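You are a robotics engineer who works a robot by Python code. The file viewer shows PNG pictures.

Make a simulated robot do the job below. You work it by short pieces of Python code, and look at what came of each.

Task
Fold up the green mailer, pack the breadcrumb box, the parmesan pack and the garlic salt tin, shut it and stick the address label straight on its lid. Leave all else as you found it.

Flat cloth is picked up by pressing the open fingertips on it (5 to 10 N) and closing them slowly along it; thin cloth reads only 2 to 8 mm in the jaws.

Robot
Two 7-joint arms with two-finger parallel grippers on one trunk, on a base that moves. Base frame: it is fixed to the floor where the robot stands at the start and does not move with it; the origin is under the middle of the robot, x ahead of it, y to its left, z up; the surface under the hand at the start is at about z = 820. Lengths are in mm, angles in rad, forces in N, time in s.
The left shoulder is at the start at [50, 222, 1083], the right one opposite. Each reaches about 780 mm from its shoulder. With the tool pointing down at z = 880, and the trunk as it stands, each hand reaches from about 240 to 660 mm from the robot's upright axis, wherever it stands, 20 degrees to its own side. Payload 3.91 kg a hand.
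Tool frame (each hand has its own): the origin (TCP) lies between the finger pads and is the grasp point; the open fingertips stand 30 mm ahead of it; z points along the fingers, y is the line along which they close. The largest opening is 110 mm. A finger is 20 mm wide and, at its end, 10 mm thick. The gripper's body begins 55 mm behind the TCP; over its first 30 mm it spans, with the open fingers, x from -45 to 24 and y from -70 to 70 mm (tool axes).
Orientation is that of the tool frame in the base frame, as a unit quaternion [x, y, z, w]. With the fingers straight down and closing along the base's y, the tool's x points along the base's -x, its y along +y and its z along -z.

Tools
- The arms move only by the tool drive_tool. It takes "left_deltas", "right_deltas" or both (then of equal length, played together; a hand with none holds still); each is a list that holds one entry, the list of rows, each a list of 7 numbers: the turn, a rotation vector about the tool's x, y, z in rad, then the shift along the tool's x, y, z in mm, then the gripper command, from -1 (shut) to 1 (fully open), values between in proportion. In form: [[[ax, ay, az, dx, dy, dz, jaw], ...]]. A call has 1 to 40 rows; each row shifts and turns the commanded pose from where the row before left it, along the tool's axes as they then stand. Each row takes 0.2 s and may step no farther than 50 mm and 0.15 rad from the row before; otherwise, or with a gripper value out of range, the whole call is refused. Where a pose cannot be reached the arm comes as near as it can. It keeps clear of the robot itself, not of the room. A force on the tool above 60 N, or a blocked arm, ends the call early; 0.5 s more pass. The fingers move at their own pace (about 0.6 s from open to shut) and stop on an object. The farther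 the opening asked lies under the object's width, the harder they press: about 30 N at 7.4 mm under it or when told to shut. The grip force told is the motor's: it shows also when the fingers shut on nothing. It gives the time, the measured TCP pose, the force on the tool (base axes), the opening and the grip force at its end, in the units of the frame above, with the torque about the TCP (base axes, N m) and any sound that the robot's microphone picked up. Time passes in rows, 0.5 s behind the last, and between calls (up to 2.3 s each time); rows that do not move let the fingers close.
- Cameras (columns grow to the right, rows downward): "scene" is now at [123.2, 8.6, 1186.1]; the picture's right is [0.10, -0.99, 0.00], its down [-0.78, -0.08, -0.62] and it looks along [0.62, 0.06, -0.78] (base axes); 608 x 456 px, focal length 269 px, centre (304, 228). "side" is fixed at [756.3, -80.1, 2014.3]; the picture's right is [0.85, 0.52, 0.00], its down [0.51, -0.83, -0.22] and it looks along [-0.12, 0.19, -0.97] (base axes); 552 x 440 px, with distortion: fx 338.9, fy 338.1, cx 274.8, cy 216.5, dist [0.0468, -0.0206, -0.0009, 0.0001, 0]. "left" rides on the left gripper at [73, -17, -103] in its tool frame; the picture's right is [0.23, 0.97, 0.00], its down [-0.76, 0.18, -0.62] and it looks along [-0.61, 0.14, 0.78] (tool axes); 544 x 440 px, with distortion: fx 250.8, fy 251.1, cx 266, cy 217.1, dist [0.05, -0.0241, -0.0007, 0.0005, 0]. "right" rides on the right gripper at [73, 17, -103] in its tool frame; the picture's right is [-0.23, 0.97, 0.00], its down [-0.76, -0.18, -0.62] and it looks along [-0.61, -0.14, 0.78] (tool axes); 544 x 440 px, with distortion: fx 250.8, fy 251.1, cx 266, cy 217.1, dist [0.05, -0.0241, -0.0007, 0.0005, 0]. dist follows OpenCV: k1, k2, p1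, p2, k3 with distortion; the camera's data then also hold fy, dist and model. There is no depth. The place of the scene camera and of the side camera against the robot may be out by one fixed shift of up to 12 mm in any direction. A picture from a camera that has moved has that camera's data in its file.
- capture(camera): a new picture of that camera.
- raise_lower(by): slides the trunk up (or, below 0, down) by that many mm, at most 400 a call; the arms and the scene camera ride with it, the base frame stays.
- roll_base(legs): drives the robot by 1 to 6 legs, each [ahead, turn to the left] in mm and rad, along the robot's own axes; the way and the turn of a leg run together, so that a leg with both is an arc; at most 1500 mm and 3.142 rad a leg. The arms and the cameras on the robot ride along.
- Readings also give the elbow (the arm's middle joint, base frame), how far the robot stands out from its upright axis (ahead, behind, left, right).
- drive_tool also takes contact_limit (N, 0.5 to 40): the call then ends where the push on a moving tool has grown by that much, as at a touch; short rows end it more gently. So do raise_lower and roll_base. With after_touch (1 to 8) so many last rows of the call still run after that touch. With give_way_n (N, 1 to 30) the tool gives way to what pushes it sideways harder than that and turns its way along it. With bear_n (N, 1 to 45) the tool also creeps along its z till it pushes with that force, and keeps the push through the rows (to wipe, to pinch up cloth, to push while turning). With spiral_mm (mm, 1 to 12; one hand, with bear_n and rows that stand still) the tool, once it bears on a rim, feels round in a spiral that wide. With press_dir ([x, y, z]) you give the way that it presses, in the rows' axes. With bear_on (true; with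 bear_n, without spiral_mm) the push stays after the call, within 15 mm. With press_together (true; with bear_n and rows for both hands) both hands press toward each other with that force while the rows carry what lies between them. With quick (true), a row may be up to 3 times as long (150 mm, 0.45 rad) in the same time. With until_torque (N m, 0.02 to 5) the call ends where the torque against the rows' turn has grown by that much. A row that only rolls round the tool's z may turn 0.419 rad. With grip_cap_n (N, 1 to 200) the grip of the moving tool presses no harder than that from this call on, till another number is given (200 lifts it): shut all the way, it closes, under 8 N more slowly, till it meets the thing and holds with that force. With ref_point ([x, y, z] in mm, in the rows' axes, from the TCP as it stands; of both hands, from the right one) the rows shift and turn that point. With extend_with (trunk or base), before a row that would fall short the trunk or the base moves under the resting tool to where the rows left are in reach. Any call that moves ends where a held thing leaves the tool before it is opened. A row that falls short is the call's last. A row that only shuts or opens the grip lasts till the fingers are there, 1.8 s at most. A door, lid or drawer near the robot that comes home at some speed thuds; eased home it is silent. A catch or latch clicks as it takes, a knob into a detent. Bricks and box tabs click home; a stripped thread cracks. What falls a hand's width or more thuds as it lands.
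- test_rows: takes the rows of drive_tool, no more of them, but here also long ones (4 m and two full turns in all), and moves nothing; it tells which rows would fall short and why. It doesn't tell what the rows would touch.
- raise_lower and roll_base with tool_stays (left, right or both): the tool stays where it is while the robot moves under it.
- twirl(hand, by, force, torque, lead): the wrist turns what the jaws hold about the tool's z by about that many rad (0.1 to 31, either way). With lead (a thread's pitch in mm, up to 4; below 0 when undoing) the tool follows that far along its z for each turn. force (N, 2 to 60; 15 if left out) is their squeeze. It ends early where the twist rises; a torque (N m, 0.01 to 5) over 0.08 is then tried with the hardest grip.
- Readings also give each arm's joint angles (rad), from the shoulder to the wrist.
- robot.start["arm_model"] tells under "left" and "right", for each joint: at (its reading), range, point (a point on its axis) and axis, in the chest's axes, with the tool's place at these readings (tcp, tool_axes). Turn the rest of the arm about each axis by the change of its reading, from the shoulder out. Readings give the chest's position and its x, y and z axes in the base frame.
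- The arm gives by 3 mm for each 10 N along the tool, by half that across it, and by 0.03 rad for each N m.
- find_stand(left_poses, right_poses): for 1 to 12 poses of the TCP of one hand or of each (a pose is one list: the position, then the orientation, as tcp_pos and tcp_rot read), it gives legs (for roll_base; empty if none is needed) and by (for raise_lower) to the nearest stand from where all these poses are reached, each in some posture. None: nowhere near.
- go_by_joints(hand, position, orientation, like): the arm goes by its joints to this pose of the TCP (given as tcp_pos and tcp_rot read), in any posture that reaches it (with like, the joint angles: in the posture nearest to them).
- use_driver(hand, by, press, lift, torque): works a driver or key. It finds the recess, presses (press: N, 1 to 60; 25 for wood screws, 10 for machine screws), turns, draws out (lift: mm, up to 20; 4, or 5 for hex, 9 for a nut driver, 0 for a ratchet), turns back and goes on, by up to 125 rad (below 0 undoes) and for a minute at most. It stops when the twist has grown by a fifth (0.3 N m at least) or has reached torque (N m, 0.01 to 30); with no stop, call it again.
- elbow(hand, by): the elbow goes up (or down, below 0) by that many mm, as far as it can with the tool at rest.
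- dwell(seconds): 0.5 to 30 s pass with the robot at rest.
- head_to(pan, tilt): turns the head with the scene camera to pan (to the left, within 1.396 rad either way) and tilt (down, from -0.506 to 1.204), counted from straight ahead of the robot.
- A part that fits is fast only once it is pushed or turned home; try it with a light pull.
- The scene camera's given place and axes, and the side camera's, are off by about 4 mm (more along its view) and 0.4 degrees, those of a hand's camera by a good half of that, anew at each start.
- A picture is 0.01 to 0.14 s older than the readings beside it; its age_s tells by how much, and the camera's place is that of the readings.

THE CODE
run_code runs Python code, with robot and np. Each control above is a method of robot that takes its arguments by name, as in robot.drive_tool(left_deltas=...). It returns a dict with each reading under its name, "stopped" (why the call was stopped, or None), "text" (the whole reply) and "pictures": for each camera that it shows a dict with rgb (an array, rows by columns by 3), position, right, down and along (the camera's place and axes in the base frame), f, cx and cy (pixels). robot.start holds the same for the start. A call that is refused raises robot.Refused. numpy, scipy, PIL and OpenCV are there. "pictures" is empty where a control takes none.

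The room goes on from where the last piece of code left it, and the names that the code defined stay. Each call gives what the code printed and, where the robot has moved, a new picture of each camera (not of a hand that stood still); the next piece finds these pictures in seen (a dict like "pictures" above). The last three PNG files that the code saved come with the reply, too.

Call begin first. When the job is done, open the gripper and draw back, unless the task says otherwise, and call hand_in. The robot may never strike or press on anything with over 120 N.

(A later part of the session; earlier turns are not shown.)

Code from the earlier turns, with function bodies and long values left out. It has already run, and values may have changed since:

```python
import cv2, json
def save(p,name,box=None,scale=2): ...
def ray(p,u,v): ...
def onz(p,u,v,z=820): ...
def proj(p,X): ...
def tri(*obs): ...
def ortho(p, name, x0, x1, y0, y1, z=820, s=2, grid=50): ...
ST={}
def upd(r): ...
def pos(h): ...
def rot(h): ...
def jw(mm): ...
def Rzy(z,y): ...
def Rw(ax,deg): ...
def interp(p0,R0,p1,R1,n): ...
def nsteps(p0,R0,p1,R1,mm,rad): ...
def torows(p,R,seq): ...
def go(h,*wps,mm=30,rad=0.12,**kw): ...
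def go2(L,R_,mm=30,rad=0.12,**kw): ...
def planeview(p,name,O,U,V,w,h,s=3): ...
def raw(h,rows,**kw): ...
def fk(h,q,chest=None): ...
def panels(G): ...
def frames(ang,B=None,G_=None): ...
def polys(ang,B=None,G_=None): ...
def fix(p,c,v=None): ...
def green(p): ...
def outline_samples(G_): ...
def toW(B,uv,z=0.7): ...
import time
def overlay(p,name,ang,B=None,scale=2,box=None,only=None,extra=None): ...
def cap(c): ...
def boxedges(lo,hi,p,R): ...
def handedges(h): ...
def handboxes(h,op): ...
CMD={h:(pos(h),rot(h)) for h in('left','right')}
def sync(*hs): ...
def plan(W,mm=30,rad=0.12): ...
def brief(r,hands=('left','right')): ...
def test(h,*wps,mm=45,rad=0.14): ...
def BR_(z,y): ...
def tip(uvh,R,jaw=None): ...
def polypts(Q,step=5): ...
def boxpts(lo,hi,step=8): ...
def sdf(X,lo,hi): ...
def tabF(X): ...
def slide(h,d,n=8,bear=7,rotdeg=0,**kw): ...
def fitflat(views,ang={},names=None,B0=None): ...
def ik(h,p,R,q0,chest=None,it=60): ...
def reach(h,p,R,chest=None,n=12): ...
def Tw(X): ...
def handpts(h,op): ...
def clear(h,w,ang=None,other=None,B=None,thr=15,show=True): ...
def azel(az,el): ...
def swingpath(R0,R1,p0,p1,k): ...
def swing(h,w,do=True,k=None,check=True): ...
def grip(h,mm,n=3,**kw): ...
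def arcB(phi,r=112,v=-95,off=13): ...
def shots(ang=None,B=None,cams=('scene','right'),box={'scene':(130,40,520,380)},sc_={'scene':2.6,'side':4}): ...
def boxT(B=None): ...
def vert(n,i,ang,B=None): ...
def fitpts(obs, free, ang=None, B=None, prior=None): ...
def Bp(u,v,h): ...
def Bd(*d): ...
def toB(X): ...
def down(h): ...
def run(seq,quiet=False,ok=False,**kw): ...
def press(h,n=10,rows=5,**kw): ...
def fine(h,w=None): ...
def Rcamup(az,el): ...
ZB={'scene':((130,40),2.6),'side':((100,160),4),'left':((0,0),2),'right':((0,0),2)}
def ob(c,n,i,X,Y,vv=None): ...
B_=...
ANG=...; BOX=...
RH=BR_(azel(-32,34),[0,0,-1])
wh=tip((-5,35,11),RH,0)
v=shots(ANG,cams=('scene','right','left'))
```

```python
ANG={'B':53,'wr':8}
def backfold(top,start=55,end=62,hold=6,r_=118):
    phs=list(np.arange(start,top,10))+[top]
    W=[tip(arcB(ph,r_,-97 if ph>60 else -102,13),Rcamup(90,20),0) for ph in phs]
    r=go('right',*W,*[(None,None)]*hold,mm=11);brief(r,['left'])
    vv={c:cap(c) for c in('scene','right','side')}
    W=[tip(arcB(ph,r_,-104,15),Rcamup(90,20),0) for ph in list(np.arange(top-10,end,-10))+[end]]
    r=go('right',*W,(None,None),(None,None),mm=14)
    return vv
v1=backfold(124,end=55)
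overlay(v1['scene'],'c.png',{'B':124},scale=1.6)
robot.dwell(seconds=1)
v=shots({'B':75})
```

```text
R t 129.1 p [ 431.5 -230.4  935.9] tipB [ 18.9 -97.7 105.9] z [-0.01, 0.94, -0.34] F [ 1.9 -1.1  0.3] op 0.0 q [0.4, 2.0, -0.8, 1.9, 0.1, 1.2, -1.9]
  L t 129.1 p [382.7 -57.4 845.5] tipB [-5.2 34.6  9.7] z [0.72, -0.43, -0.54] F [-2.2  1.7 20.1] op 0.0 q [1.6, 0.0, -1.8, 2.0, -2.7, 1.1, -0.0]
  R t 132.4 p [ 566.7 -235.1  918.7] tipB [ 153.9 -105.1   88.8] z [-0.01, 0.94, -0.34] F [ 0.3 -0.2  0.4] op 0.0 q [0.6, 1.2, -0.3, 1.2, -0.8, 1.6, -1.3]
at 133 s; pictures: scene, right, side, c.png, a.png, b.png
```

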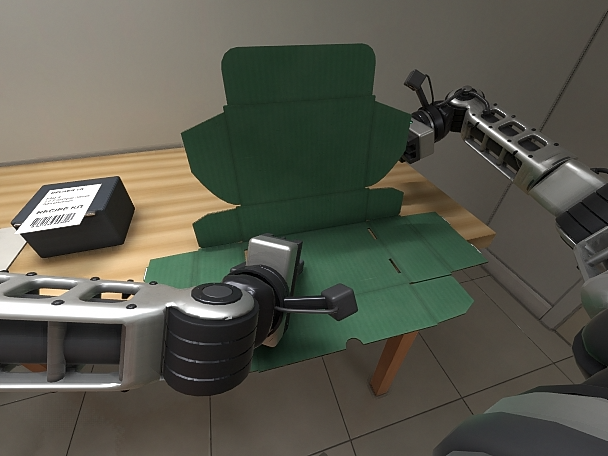

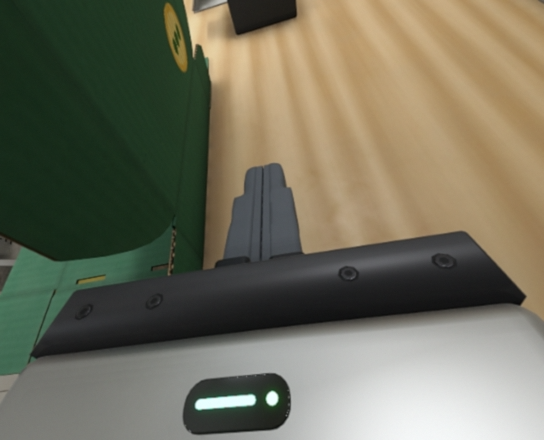

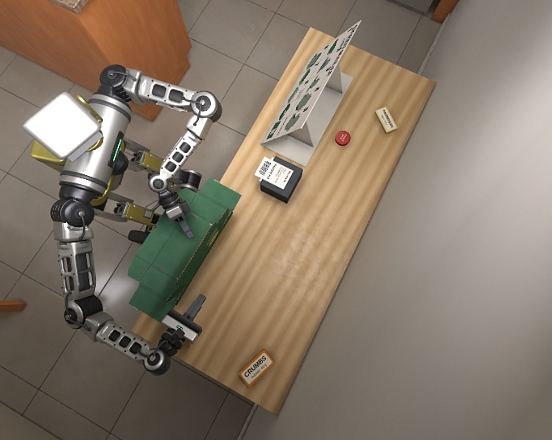

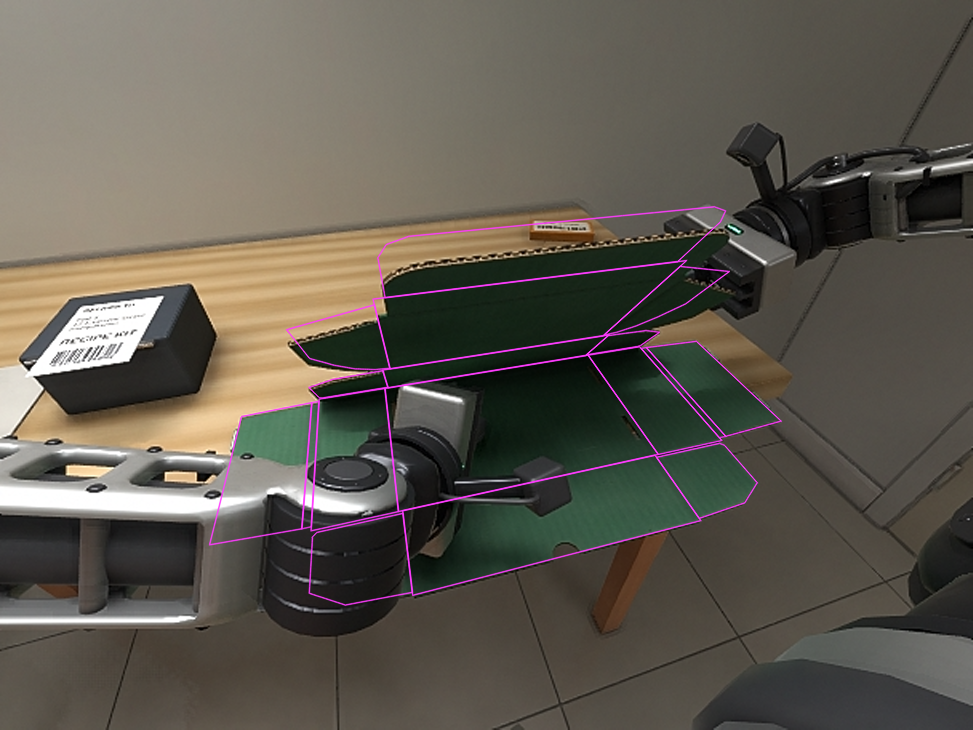

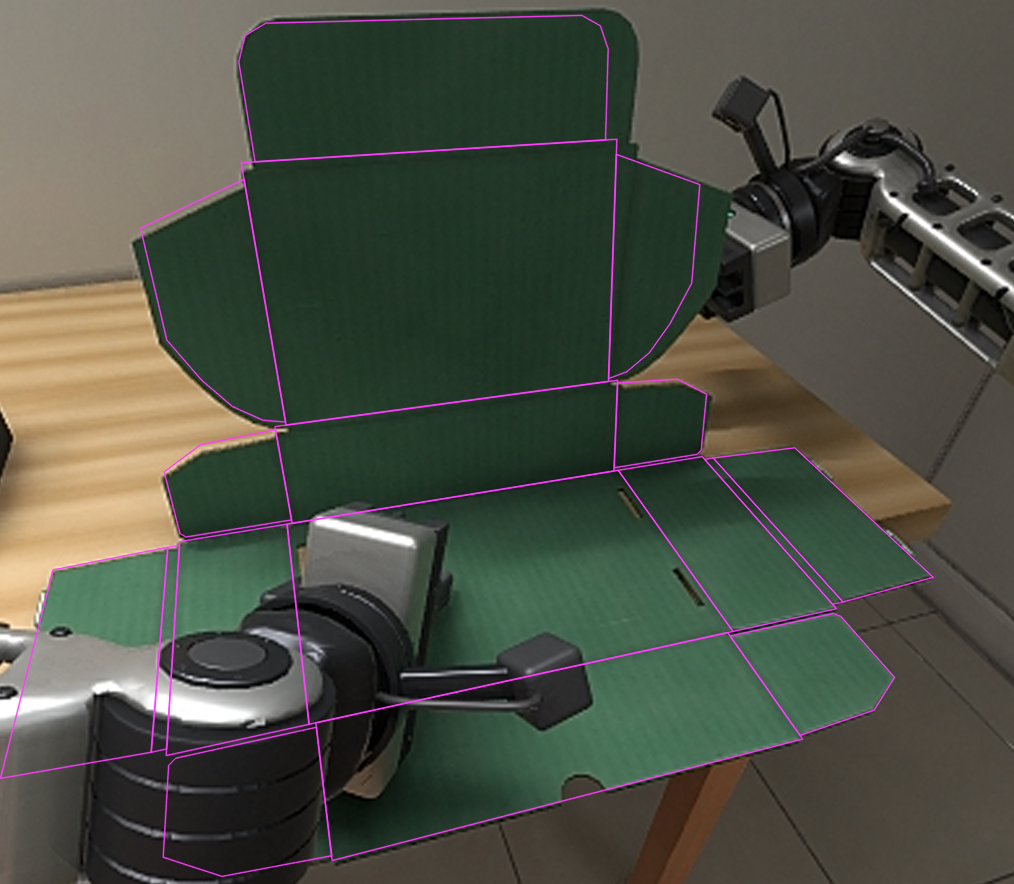

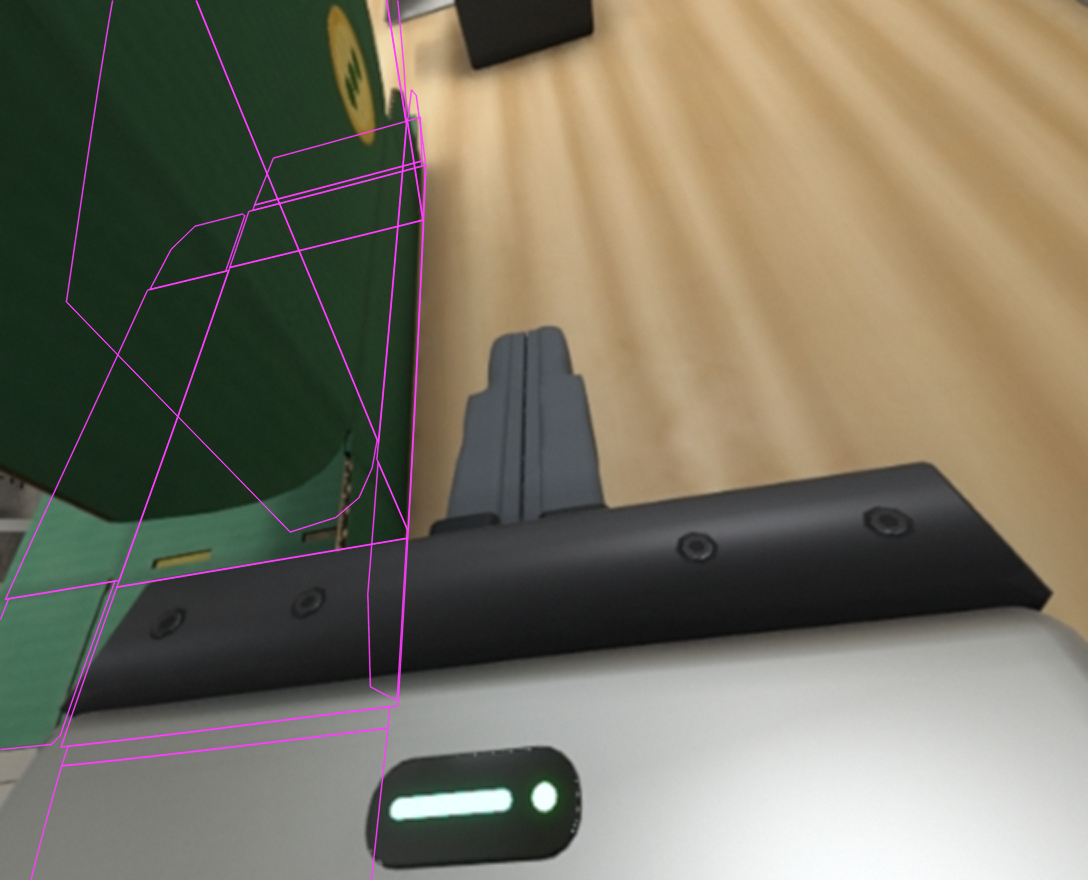

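```python
from scipy.optimize import minimize
from scipy.spatial import ConvexHull
def camxyz(p,X): X=np.asarray(X)-p['position'];return np.stack([X@p['right'],X@p['down'],X@p['along']],1)
def clipz(c,zn=12):
    out=[]
    for i in range(len(c)):
        a,b=c[i],c[(i+1)%len(c)]
        if a[2]>=zn: out.append(a)
        if (a[2]>=zn)!=(b[2]>=zn): out.append(a+(b-a)*(zn-a[2])/(b[2]-a[2]))
    return np.array(out)
def pin(p,c,s=1): return (np.c_[p['f']*c[:,0]/c[:,2]+p['cx'],p.get('fy',p['f'])*c[:,1]/c[:,2]+p['cy']]+0.5)*s-0.5
def robotmask(p,shape):
    m=np.zeros(shape,np.uint8)
    for h in('left','right'):
        for a,b in handboxes(h,ST[h+'_opening']).values():
            X=boxpts(a-3,b+3,25)@rot(h).T+pos(h);c=camxyz(p,X);c=c[c[:,2]>5]
            if (np.linalg.norm(X-p['position'],axis=1).min()<45 and a[0]>25) or len(c)<3: continue
            cv2.fillConvexPoly(m,cv2.convexHull(np.clip(pin(p,c),-5000,5000).astype(np.int32)),1)
        pts=fk(h,ST[h+'_joint angles'])[2]
        for a,b in((pts[1],pts[3]),(pts[3],pts[5])):
            for X in np.linspace(a,b,16):
                c=camxyz(p,[X])
                if c[0,2]>60: u=pin(p,c)[0];cv2.circle(m,(int(u[0]),int(u[1])),int(p['f']*62/c[0,2]*np.linalg.norm(c[0])/c[0,2]),1,-1)
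    return m>0
def prep(p,s=2):
    im=np.asarray(p['rgb']).astype(np.uint8)
    K=np.array([[p['f'],0,p['cx']],[0,p.get('fy',p['f']),p['cy']],[0,0,1.]])
    if 'dist' in p: im=cv2.undistort(im,K,np.array(p['dist']))
    a=cv2.GaussianBlur(im.astype(np.float32),(0,0),0.6)
    g=np.clip(((a[...,1]-np.maximum(a[...,0],a[...,2]*0.95))/(a[...,1]+12)-0.05)/0.14,0,1)
    w=(~robotmask(p,g.shape)&(im.sum(2)>0)).astype(np.float32)
    return dict(p=p,s=s,g=cv2.resize(g,None,fx=s,fy=s),w=cv2.resize(w,None,fx=s,fy=s))
def silcost(PV,ang,B):
    Q=polys(ang,B);tot=0
    for d in PV:
        m=np.zeros(d['g'].shape,np.uint8)
        for X in Q.values():
            c=clipz(camxyz(d['p'],X))
            if len(c)>2: cv2.fillPoly(m,[np.round(np.clip(pin(d['p'],c,d['s']),-30000,30000)*16).astype(np.int32)],255,cv2.LINE_AA,4)
        tot+=float((np.abs(m.astype(np.float32)/255-d['g'])*d['w']).sum())*d.get('k',1)
    return tot
def silfit(vv,free,ang=None,B=None,step=None):
    ang=dict(ANG if ang is None else ang);B=dict(B or BOX)
    PV=[dict(prep(p),k={'side':4,'scene':1.5}.get(c,0.25)) for c,p in vv.items()]
    bk=('x','y','th','tilt')
    def un(x):
        a=dict(ang);b=dict(B)
        for k,t in zip(free,x): (b if k in bk else a)[k]=float(t)
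        return a,b
    x=np.array([(B if k in bk else ang).get(k,0.) for k in free],float)
    sc_=np.array([{'x':.4,'y':.4,'th':.15}.get(k,1.) for k in free]);f=lambda x:silcost(PV,*un(x));best=f(x)
    for st in step or(8,4,2,1):
        for rep in range(8):
            imp=False
            for i in range(len(x)):
                for sg in(1,-1):
                    y=x.copy();y[i]+=sg*st*sc_[i];c=f(y)
                    if c<best-1: x,best,imp=y,c,True;break
            if not imp: break
    a,b=un(x);print('silfit',{k:round(float(t),1) for k,t in zip(free,x)},round(best));return a,b
t0=time.time()
v={c:cap(c) for c in('scene','right','side')}
ANG,BOX=silfit(v,['B','lid','wr','wl','x','y','th'],{'B':84,'wr':8});print(time.time()-t0)
v=shots(ANG,cams=('scene','right','side'))
```

```text
silfit {'B': 84.0, 'lid': -1.0, 'wr': -3.0, 'wl': -5.0, 'x': 406.3, 'y': -104.5, 'th': 2.0} 14165
4.874978065490723
at 133 s; pictures: a.png, b.png, c.png
```

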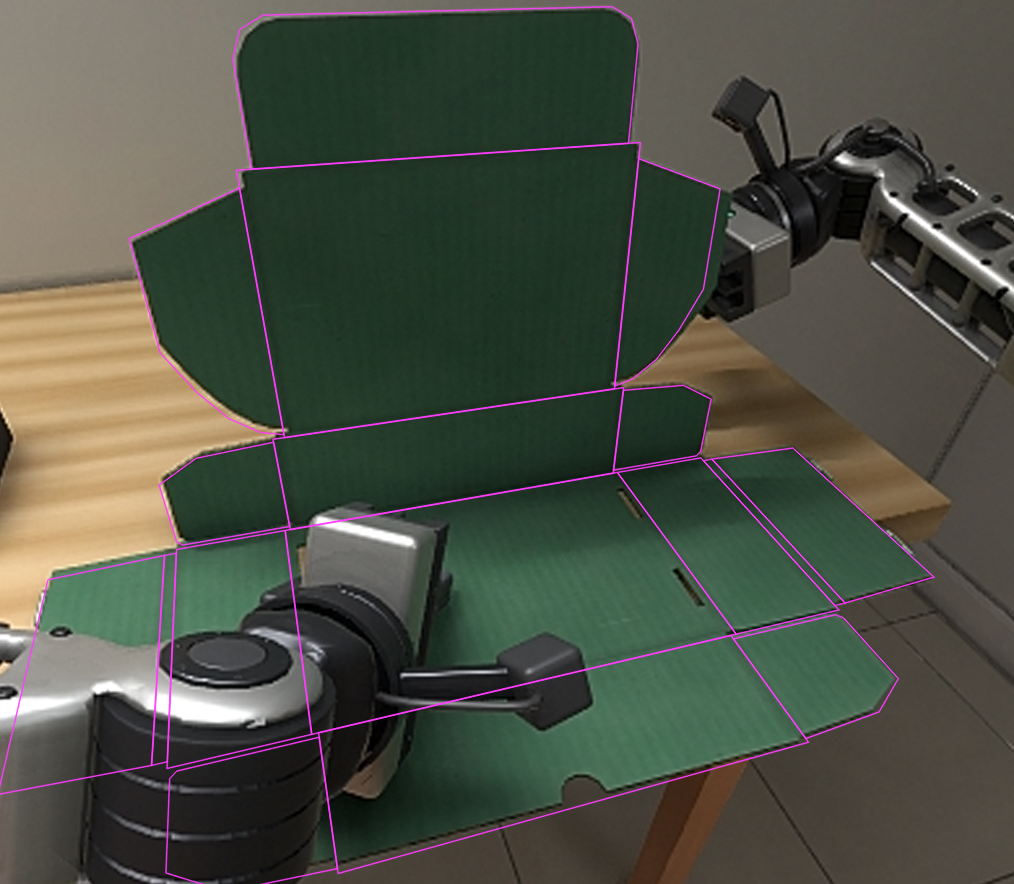

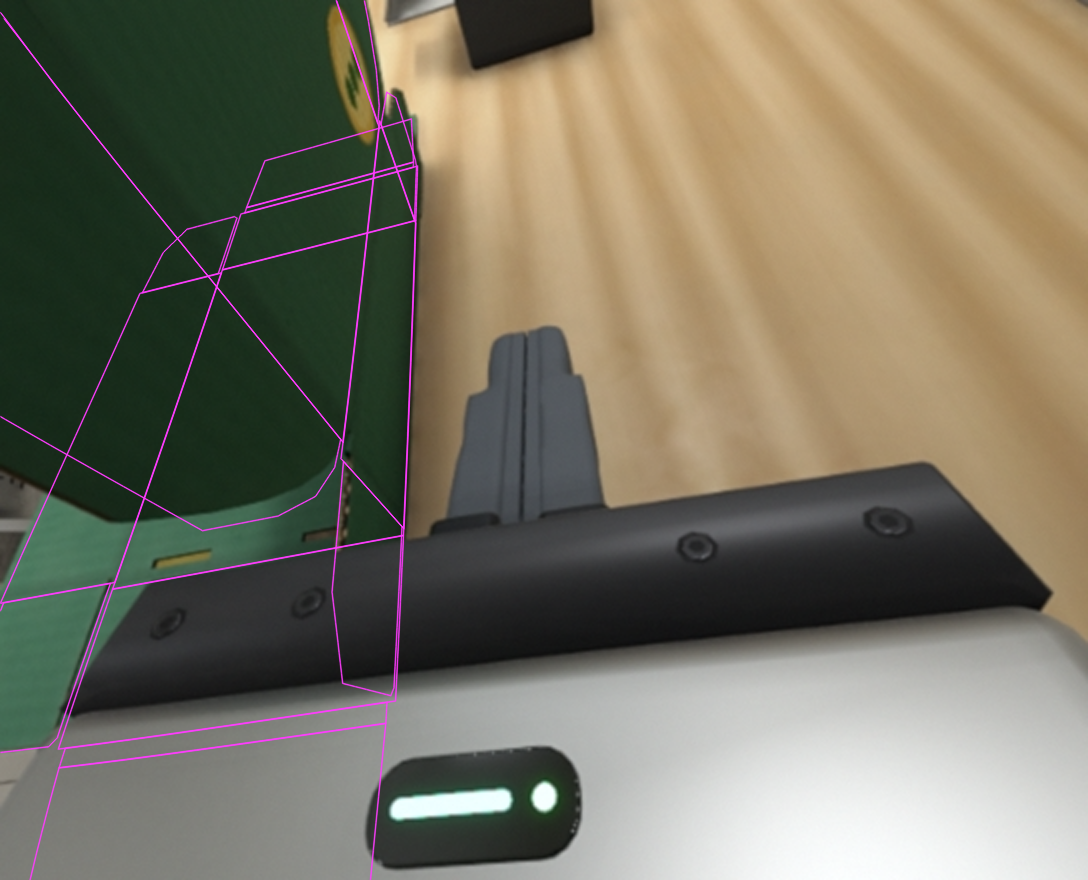

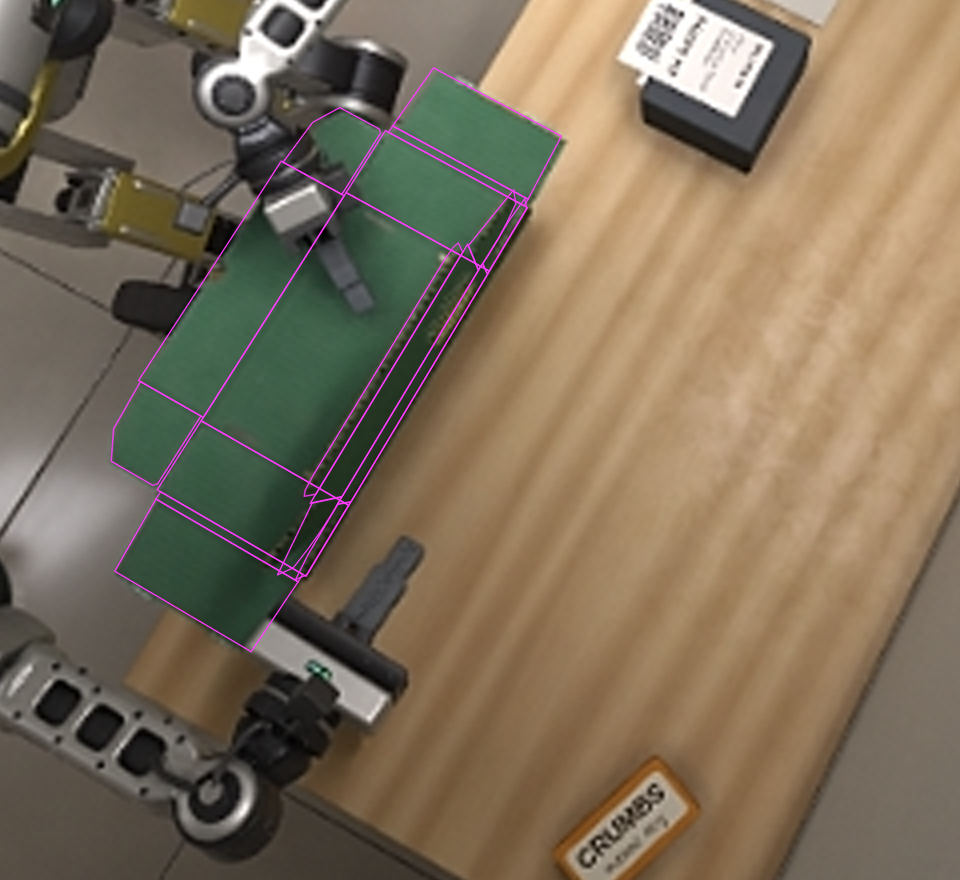

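```python
BOX.update(x=409.6,y=-104.9,th=1.2)
v1=backfold(127.5,start=75,end=62)
robot.dwell(seconds=3)
v={c:cap(c) for c in('scene','right','side')}
ANG,_=silfit(v,['B','lid','wr','wl'],{'B':87,'wr':8},step=(2,1,.5))
v=shots(ANG,cams=('scene','right'))
```

```text
R t 137.9 p [ 424.7 -229.7  932.7] tipB [ 12.7 -96.9 102.7] z [-0.01, 0.94, -0.34] F [ 1.3 -0.4  0.6] op 0.0 q [-0.5, 1.1, 0.8, 1.9, -0.8, 1.5, -1.2]
  L t 137.9 p [382.8 -57.6 845.6] tipB [-4.4 34.4  9.8] z [0.72, -0.43, -0.54] F [-1.8  2.4 19.7] op 0.0 q [1.5, 0.0, -1.8, 2.0, -2.8, 1.1, -0.0]
  R t 141.0 p [ 555.1 -234.   928.9] tipB [ 142.9 -103.9   98.9] z [-0.01, 0.94, -0.34] F [-0.4 -0.9 -0.3] op 0.0 q [-0.7, 1.9, 0.3, 1.3, 0.1, 1.3, -1.9]
silfit {'B': 93.5, 'lid': 3.0, 'wr': -1.0, 'wl': 0.0} 15163
at 144 s; pictures: scene, right, side, a.png, b.png
```

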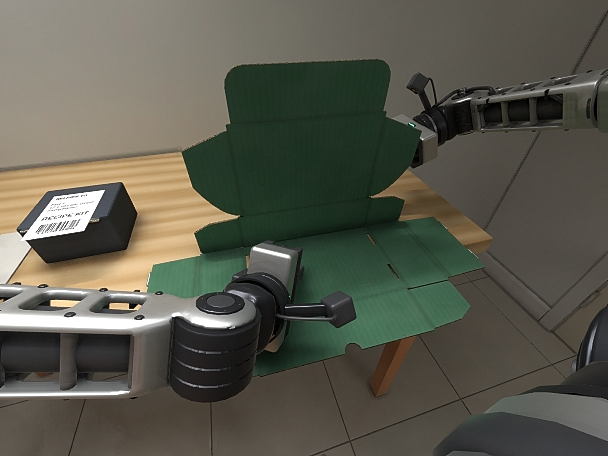

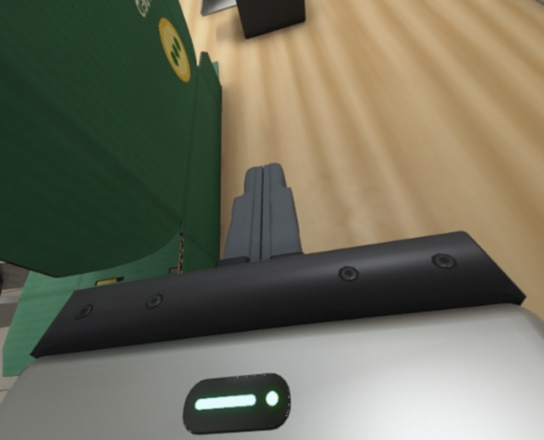

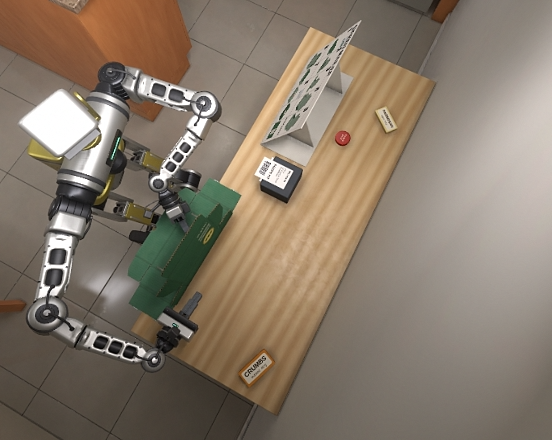

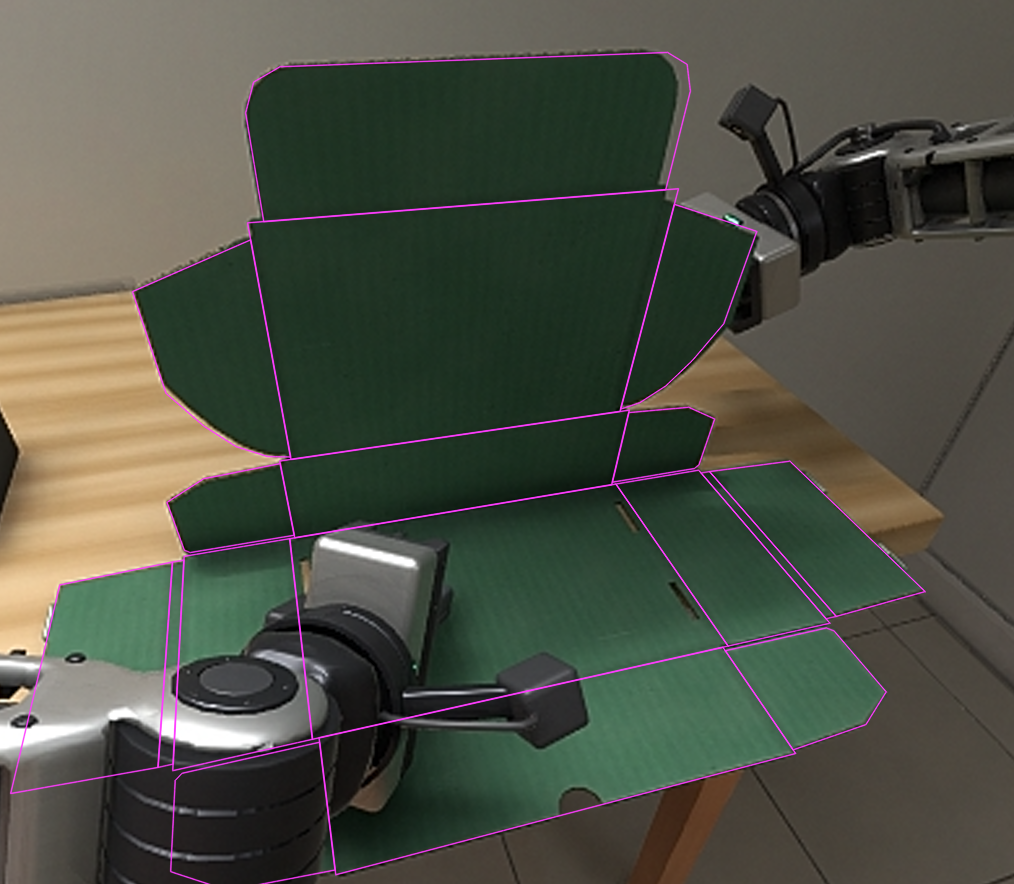

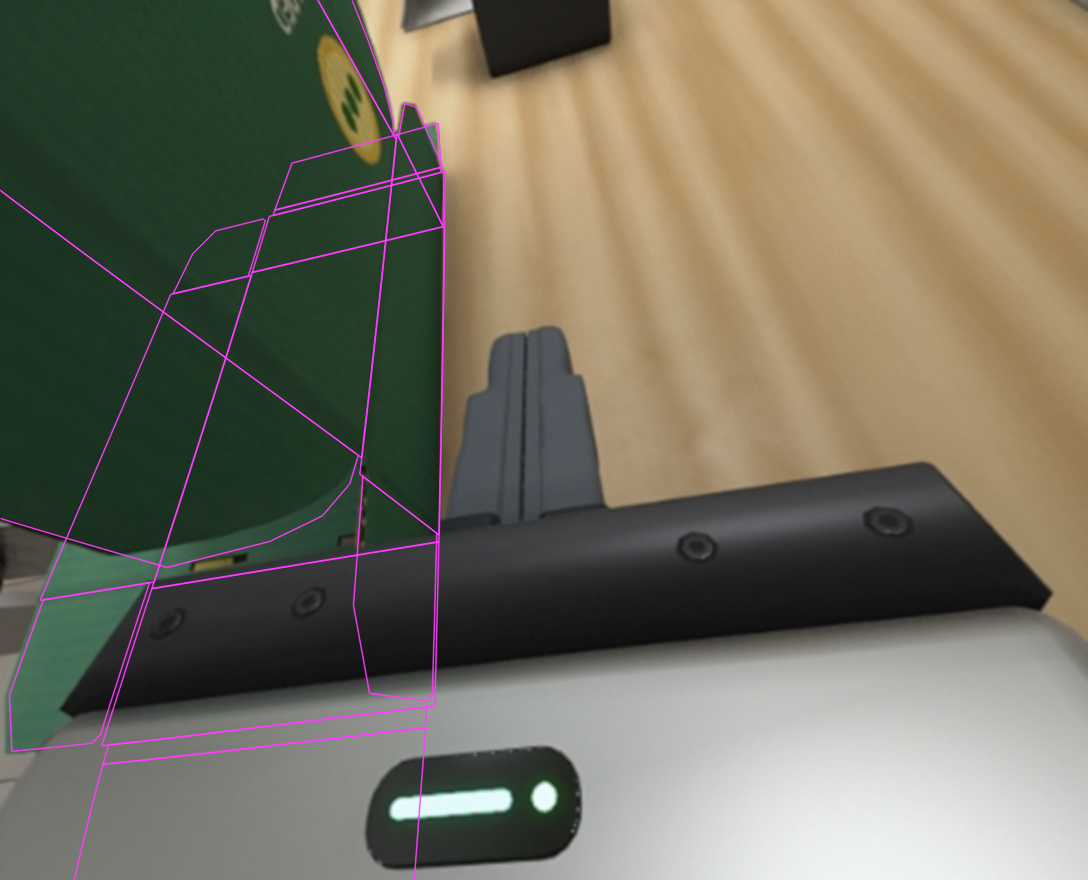

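```python
for i in range(2):
    r=upd(robot.dwell(seconds=20))
    v={c:cap(c) for c in('scene','right','side')}
    ANG,_=silfit(v,['B','lid'],dict(ANG,wr=5),step=(2,1,.5))
brief(r);print(ST['chest position'],ST['right_elbow'])
```

```text
silfit {'B': 93.5, 'lid': 3.0} 15752
silfit {'B': 93.5, 'lid': 3.0} 15722
  L t 184.0 p [382.3 -58.5 844.4] tipB [-4.9 33.5  8.6] z [0.72, -0.43, -0.54] F [-1.6  1.1 18.5] op 0.0 q [1.5, 0.0, -1.8, 2.0, -2.8, 1.1, -0.0]
  R t 184.0 p [ 555.  -234.2  928.6] tipB [ 142.7 -104.1   98.6] z [-0.02, 0.94, -0.34] F [-0.2  0.  -0.4] op 0.0 q [-0.7, 1.9, 0.3, 1.3, 0.1, 1.3, -1.9]
[-1.4, 0.7, 1025.9] [287.6, -434.0, 1087.2]
at 184 s; pictures: scene, side
```

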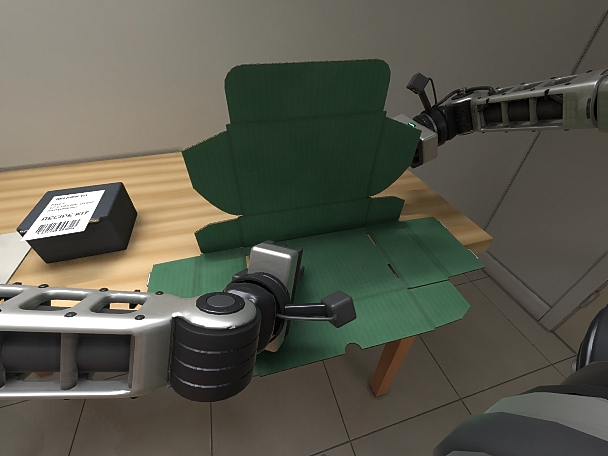

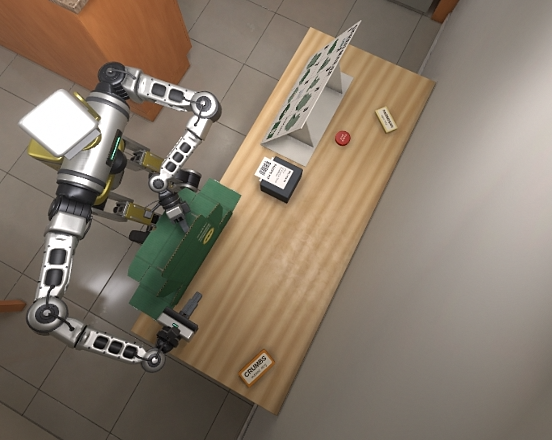

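```python
ANG={'B':93.5,'lid':2,'wr':5}
P_,Ts_=frames(ANG)
def onpanel(n,u,v_,ang=None,off=0): return toB((frames(ANG if ang is None else ang)[1][n]@[u,v_,off,1])[:3])
g=onpanel('wr',75.2+135,-118);print(g,onpanel('B',75.2+67,0))
Rg=Rw(Bd(0,1,0),-5.5)@Rcamup(93,0)
wg=tip(g,Rg,40);w0=tip(g+[0,-75,0],Rg,40)
clear('right',wg,thr=14)
hinge=Bp(*onpanel('B',75.2+67,0))
def about(w,c,ax,deg): Q=Rw(ax,deg);return (c+Q@(w[0]-c),Q@w[1],w[2] if len(w)>2 else None)
W=[about((wg[0],wg[1],0),hinge,Bd(0,1,0),a) for a in(10,20,30,40,50,56)]
clear('right',W[-1],dict(ANG,lid=-54),thr=14)
test('right',tip((140,-195,110),Rcamup(90,12),0),w0,wg,*W)
go('right',tip((140,-195,110),Rcamup(90,12),0),w0);fine('right')
go('right',wg,mm=15)
v=shots(ANG)
```

```text
[  63.6 -118.   135.7] [71.1 -0.  68.1]
   clr r [  63.6 -118.   135.7] fin/wr:14
   clr r [ 122.9 -118.   112.1] fin/wr:-6 tip/wr:-3 tip/lid:11
test right 18 : every row is in reach
  R t 186.0 p [ 478.6 -328.7  953.9] tipB [  63.  -195.2  133.9] z [-0.06, 1.0, -0.01] F [-0.8 -0.9  0.1] op 39.9 q [-0.6, 1.4, 0.5, 1.2, -0.1, 1.7, -1.8]
   off target right [-0.8 -2.3 -1.7] deg 0.6
  R t 187.7 p [ 479.8 -327.2  955.4] tipB [  64.  -193.8  135.4] z [-0.07, 1.0, -0.01] F [-0.9  0.5  1. ] op 39.9 q [-0.6, 1.4, 0.5, 1.2, -0.1, 1.7, -1.8]
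  R t 189.0 p [ 477.6 -251.6  954.3] tipB [  63.3 -118.1  134.4] z [-0.07, 1.0, -0.01] F [-1.2  0.1  0.3] op 39.9 q [-0.5, 1.4, 0.5, 1.5, -0.1, 1.5, -1.7]
at 189 s; pictures: scene, right, side, a.png, b.png
```

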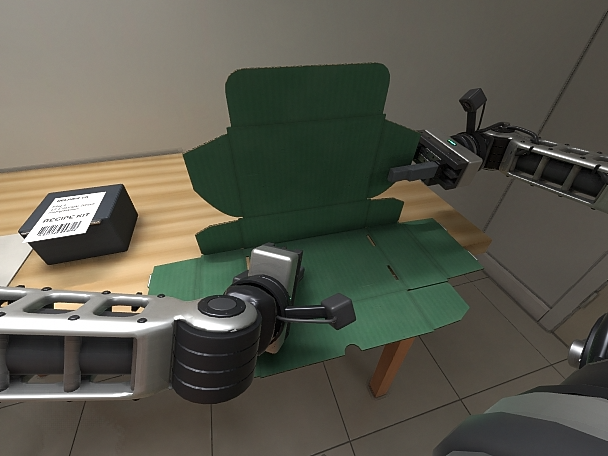

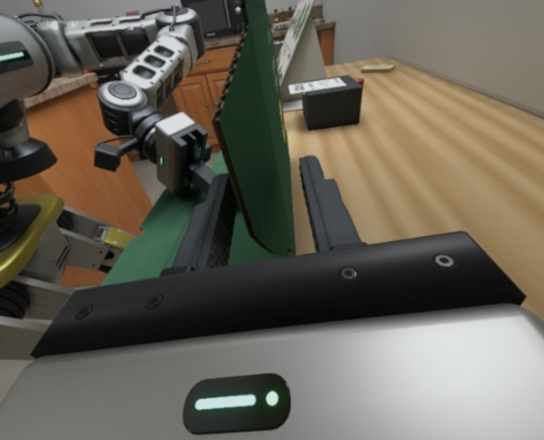

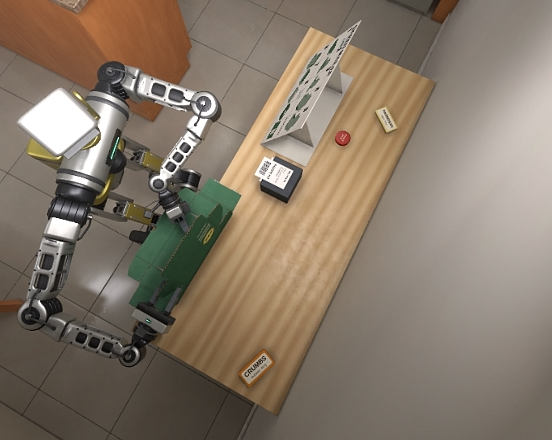

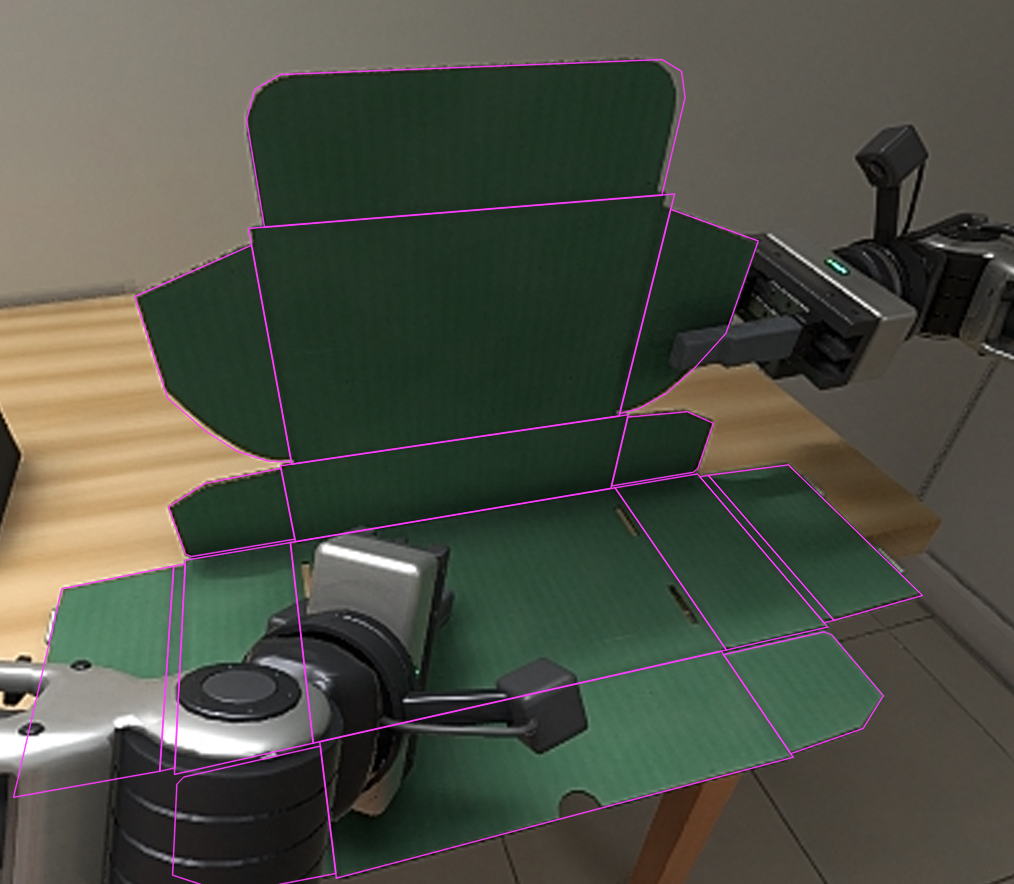

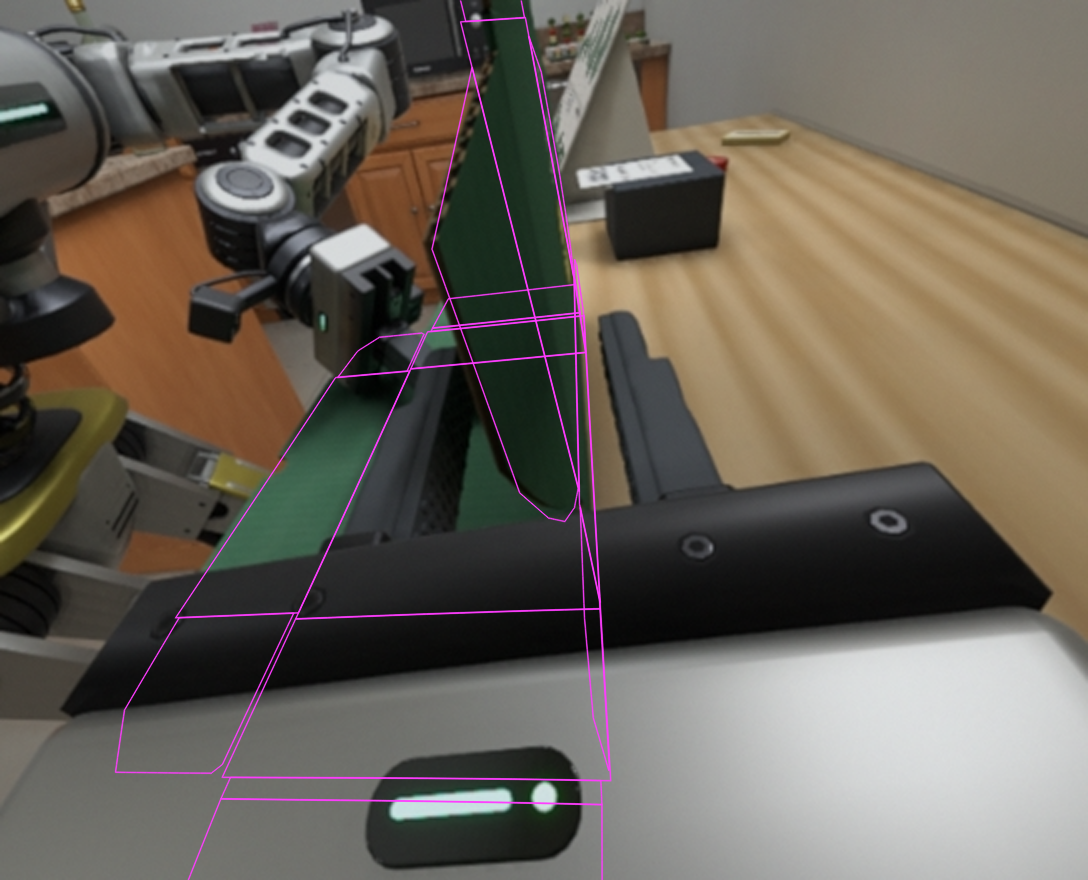

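```python
grip('right',0,n=4);print(ST['right_finger_force'])
for w in W[:3]:
    r=go('right',w,(None,None),(None,None),mm=5,rad=0.06);print('   torque',ST['right_wrist_torque'])
v=shots(dict(ANG,lid=-28))
```

```text
R t 190.2 p [ 478.4 -251.5  955.8] tipB [  64.3 -118.   135.9] z [-0.07, 1.0, -0.01] F [-0.2  0.4  0.5] op 2.1 q [-0.5, 1.4, 0.5, 1.5, -0.1, 1.5, -1.7]
30.2
  R t 191.3 p [ 490.9 -251.2  955.8] tipB [  76.7 -118.   136.1] z [-0.07, 1.0, -0.0] F [ 1.5 -1.1  0.9] op 2.1 q [-0.5, 1.5, 0.3, 1.5, -0.0, 1.5, -1.7]
   torque [-0.03, -0.16, -0.12]
  R t 192.4 p [ 503.6 -249.2  954.6] tipB [  89.5 -116.3  135.1] z [-0.07, 1.0, 0.01] F [ 3.2 -1.6  2. ] op 2.2 q [-0.6, 1.6, 0.2, 1.4, 0.2, 1.5, -1.7]
   off target right [2.2 1.7 1.1] deg 0.8
   torque [-0.19, -0.33, -0.05]
  R t 193.5 p [ 514.7 -250.2  951.1] tipB [ 100.7 -117.5  131.8] z [-0.07, 1.0, 0.01] F [ 4.3 -0.4  1.7] op 2.2 q [-0.7, 1.7, 0.3, 1.3, 0.3, 1.5, -1.6]
   off target right [2.2 0.5 1.7] deg 1.2
   torque [-0.08, -0.53, -0.17]
at 194 s; pictures: scene, right, side, a.png, b.png
```

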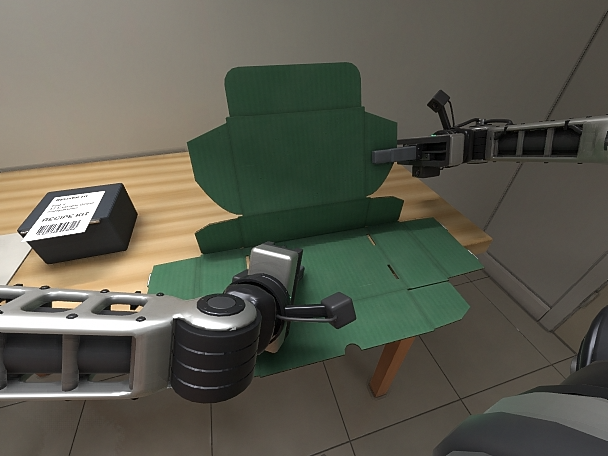

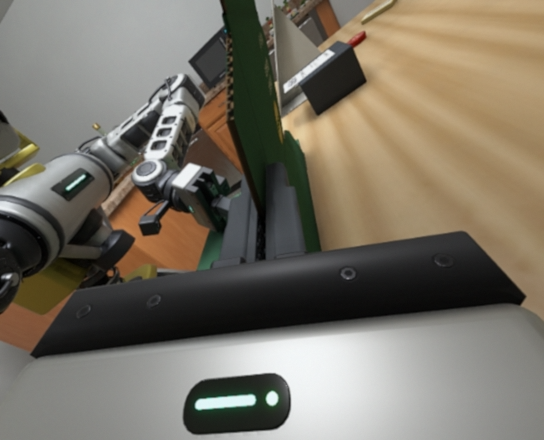

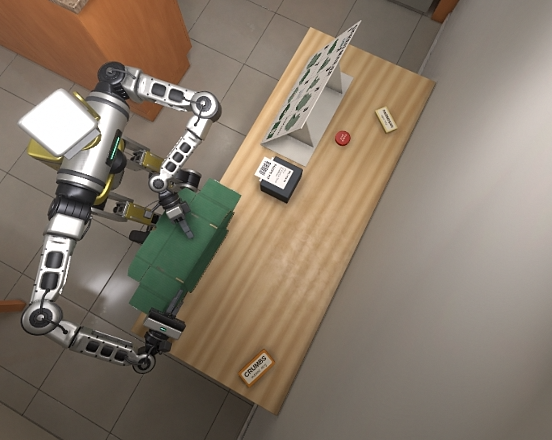

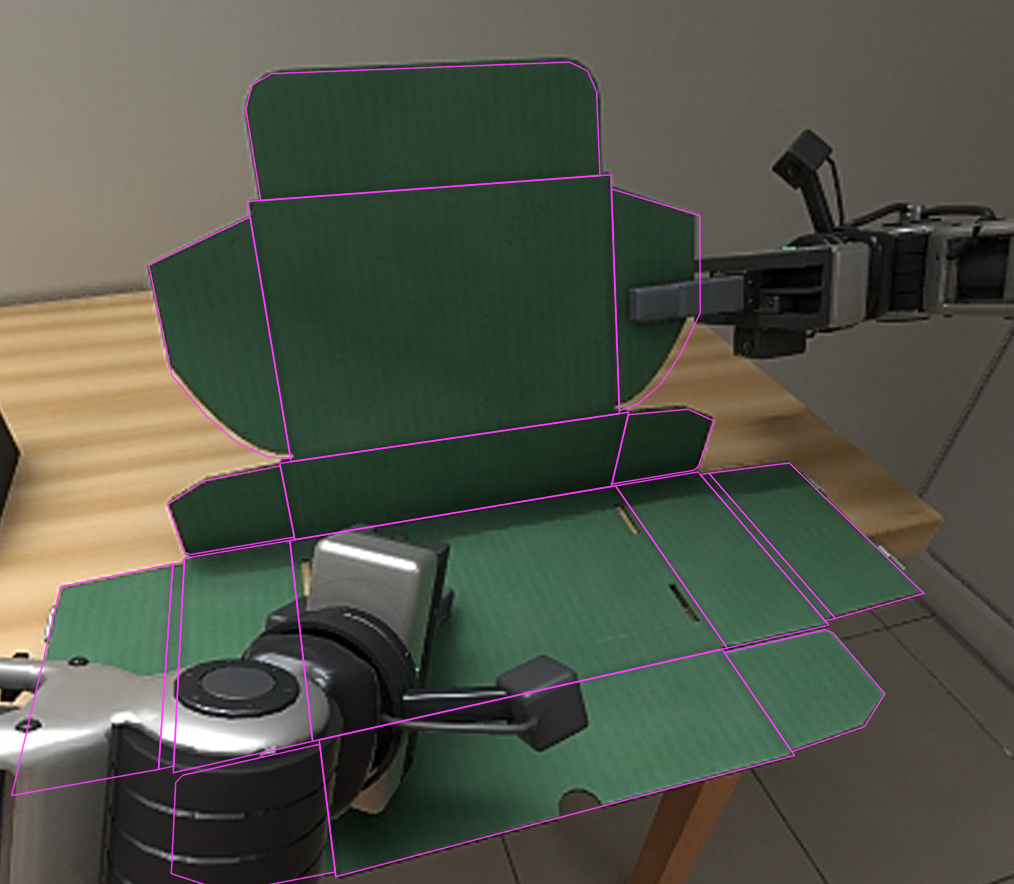

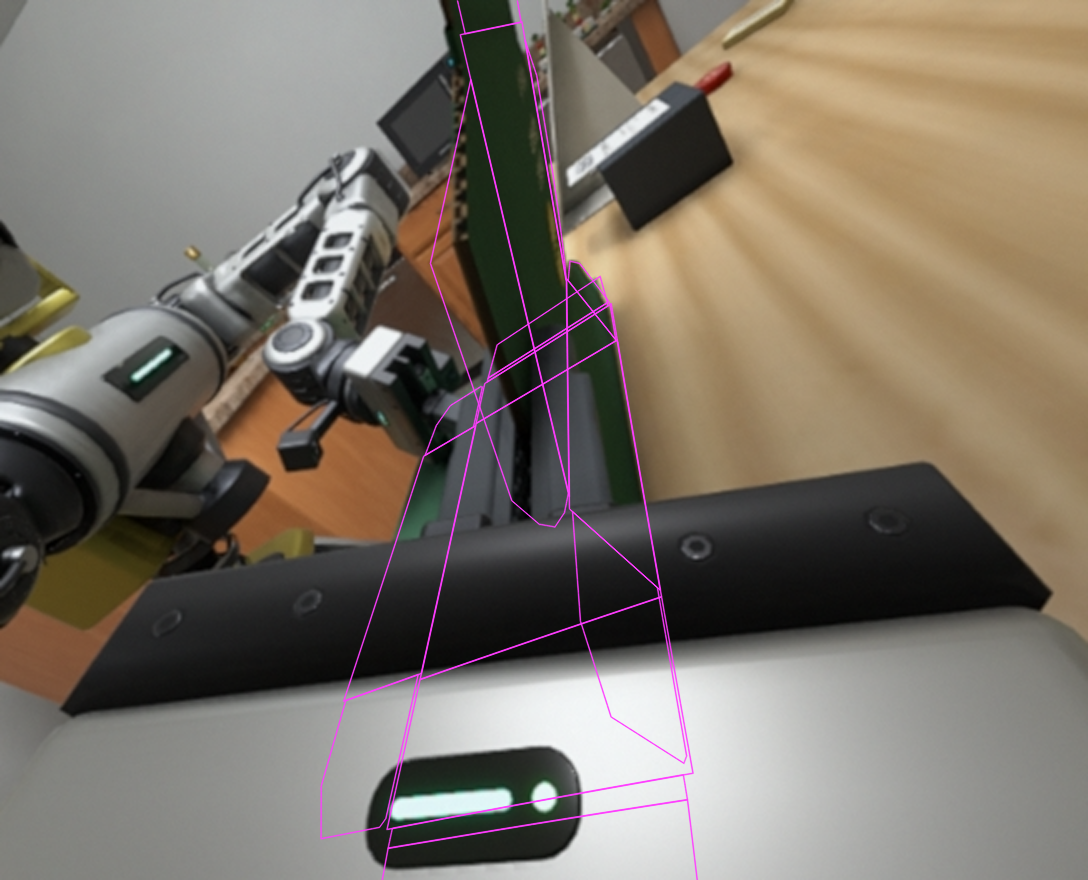

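```python
for a in(38,46,53):
    r=go('right',about((wg[0],wg[1],0),hinge,Bd(0,1,0),a),(None,None),(None,None),mm=5,rad=0.06);print(a,'   torque',ST['right_wrist_torque'])
    if abs(ST['right_wrist_torque'][1])>0.95: break
overlay(cap('scene'),'c.png',dict(ANG,lid=2-a),scale=1.6)
go('right',*[about((wg[0],wg[1],0),hinge,Bd(0,1,0),b) for b in range(a-8,14,-8)],about((wg[0],wg[1],0),hinge,Bd(0,1,0),14),(None,None),(None,None),mm=8,rad=0.1);print(ST['right_wrist_torque'])
grip('right',60)
go('right',(CMD['right'][0]+Bd(0,-80,0),None))
v={c:cap(c) for c in('scene','right','side')}
ANG,_=silfit(v,['B','lid','wr'],dict(ANG,lid=-12),step=(4,2,1,.5))
v=shots(ANG)
```

```text
R t 194.7 p [ 521.9 -249.1  946.4] tipB [ 108.  -116.6  127.3] z [-0.06, 1.0, 0.02] F [ 3.6 -0.7  1.3] op 2.2 q [-0.8, 1.8, 0.3, 1.3, 0.4, 1.6, -1.5]
38    torque [-0.19, -0.41, -0.01]
  R t 195.8 p [ 529.9 -250.1  938.9] tipB [ 116.  -117.7  120. ] z [-0.06, 1.0, 0.03] F [ 3.9 -0.2  0.9] op 2.2 q [-0.9, 1.9, 0.3, 1.2, 0.4, 1.6, -1.4]
46    torque [-0.11, -0.44, -0.06]
  R t 196.9 p [ 534.6 -249.5  933.9] tipB [ 120.9 -117.2  115.1] z [-0.06, 1.0, 0.03] F [ 3.6 -0.1  2. ] op 2.2 q [-0.9, 1.9, 0.3, 1.2, 0.5, 1.6, -1.3]
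53    torque [-0.08, -0.37, 0.0]
  R t 199.4 p [ 494.1 -250.9  955.7] tipB [  79.8 -117.8  136.2] z [-0.08, 1.0, 0.01] F [-0.3 -1.1  1.7] op 2.1 q [-0.6, 1.6, 0.3, 1.4, 0.1, 1.5, -1.7]
[0.06, 0.12, 0.0]
  R t 200.6 p [ 494.2 -250.2  953.3] tipB [  80.  -117.1  133.8] z [-0.07, 1.0, 0.01] F [ 0.2 -0.2  0.8] op 60.3 q [-0.6, 1.6, 0.3, 1.4, 0.1, 1.5, -1.7]
  R t 201.7 p [ 496.7 -330.   953.6] tipB [  80.7 -196.9  134.1] z [-0.08, 1.0, 0.01] F [0.2 0.  0.1] op 60.3 q [-0.6, 1.6, 0.2, 1.1, 0.2, 1.8, -1.7]
silfit {'B': 83.0, 'lid': -10.5, 'wr': 3.5} 17162
at 202 s; pictures: scene, right, side, c.png, a.png, b.png
```

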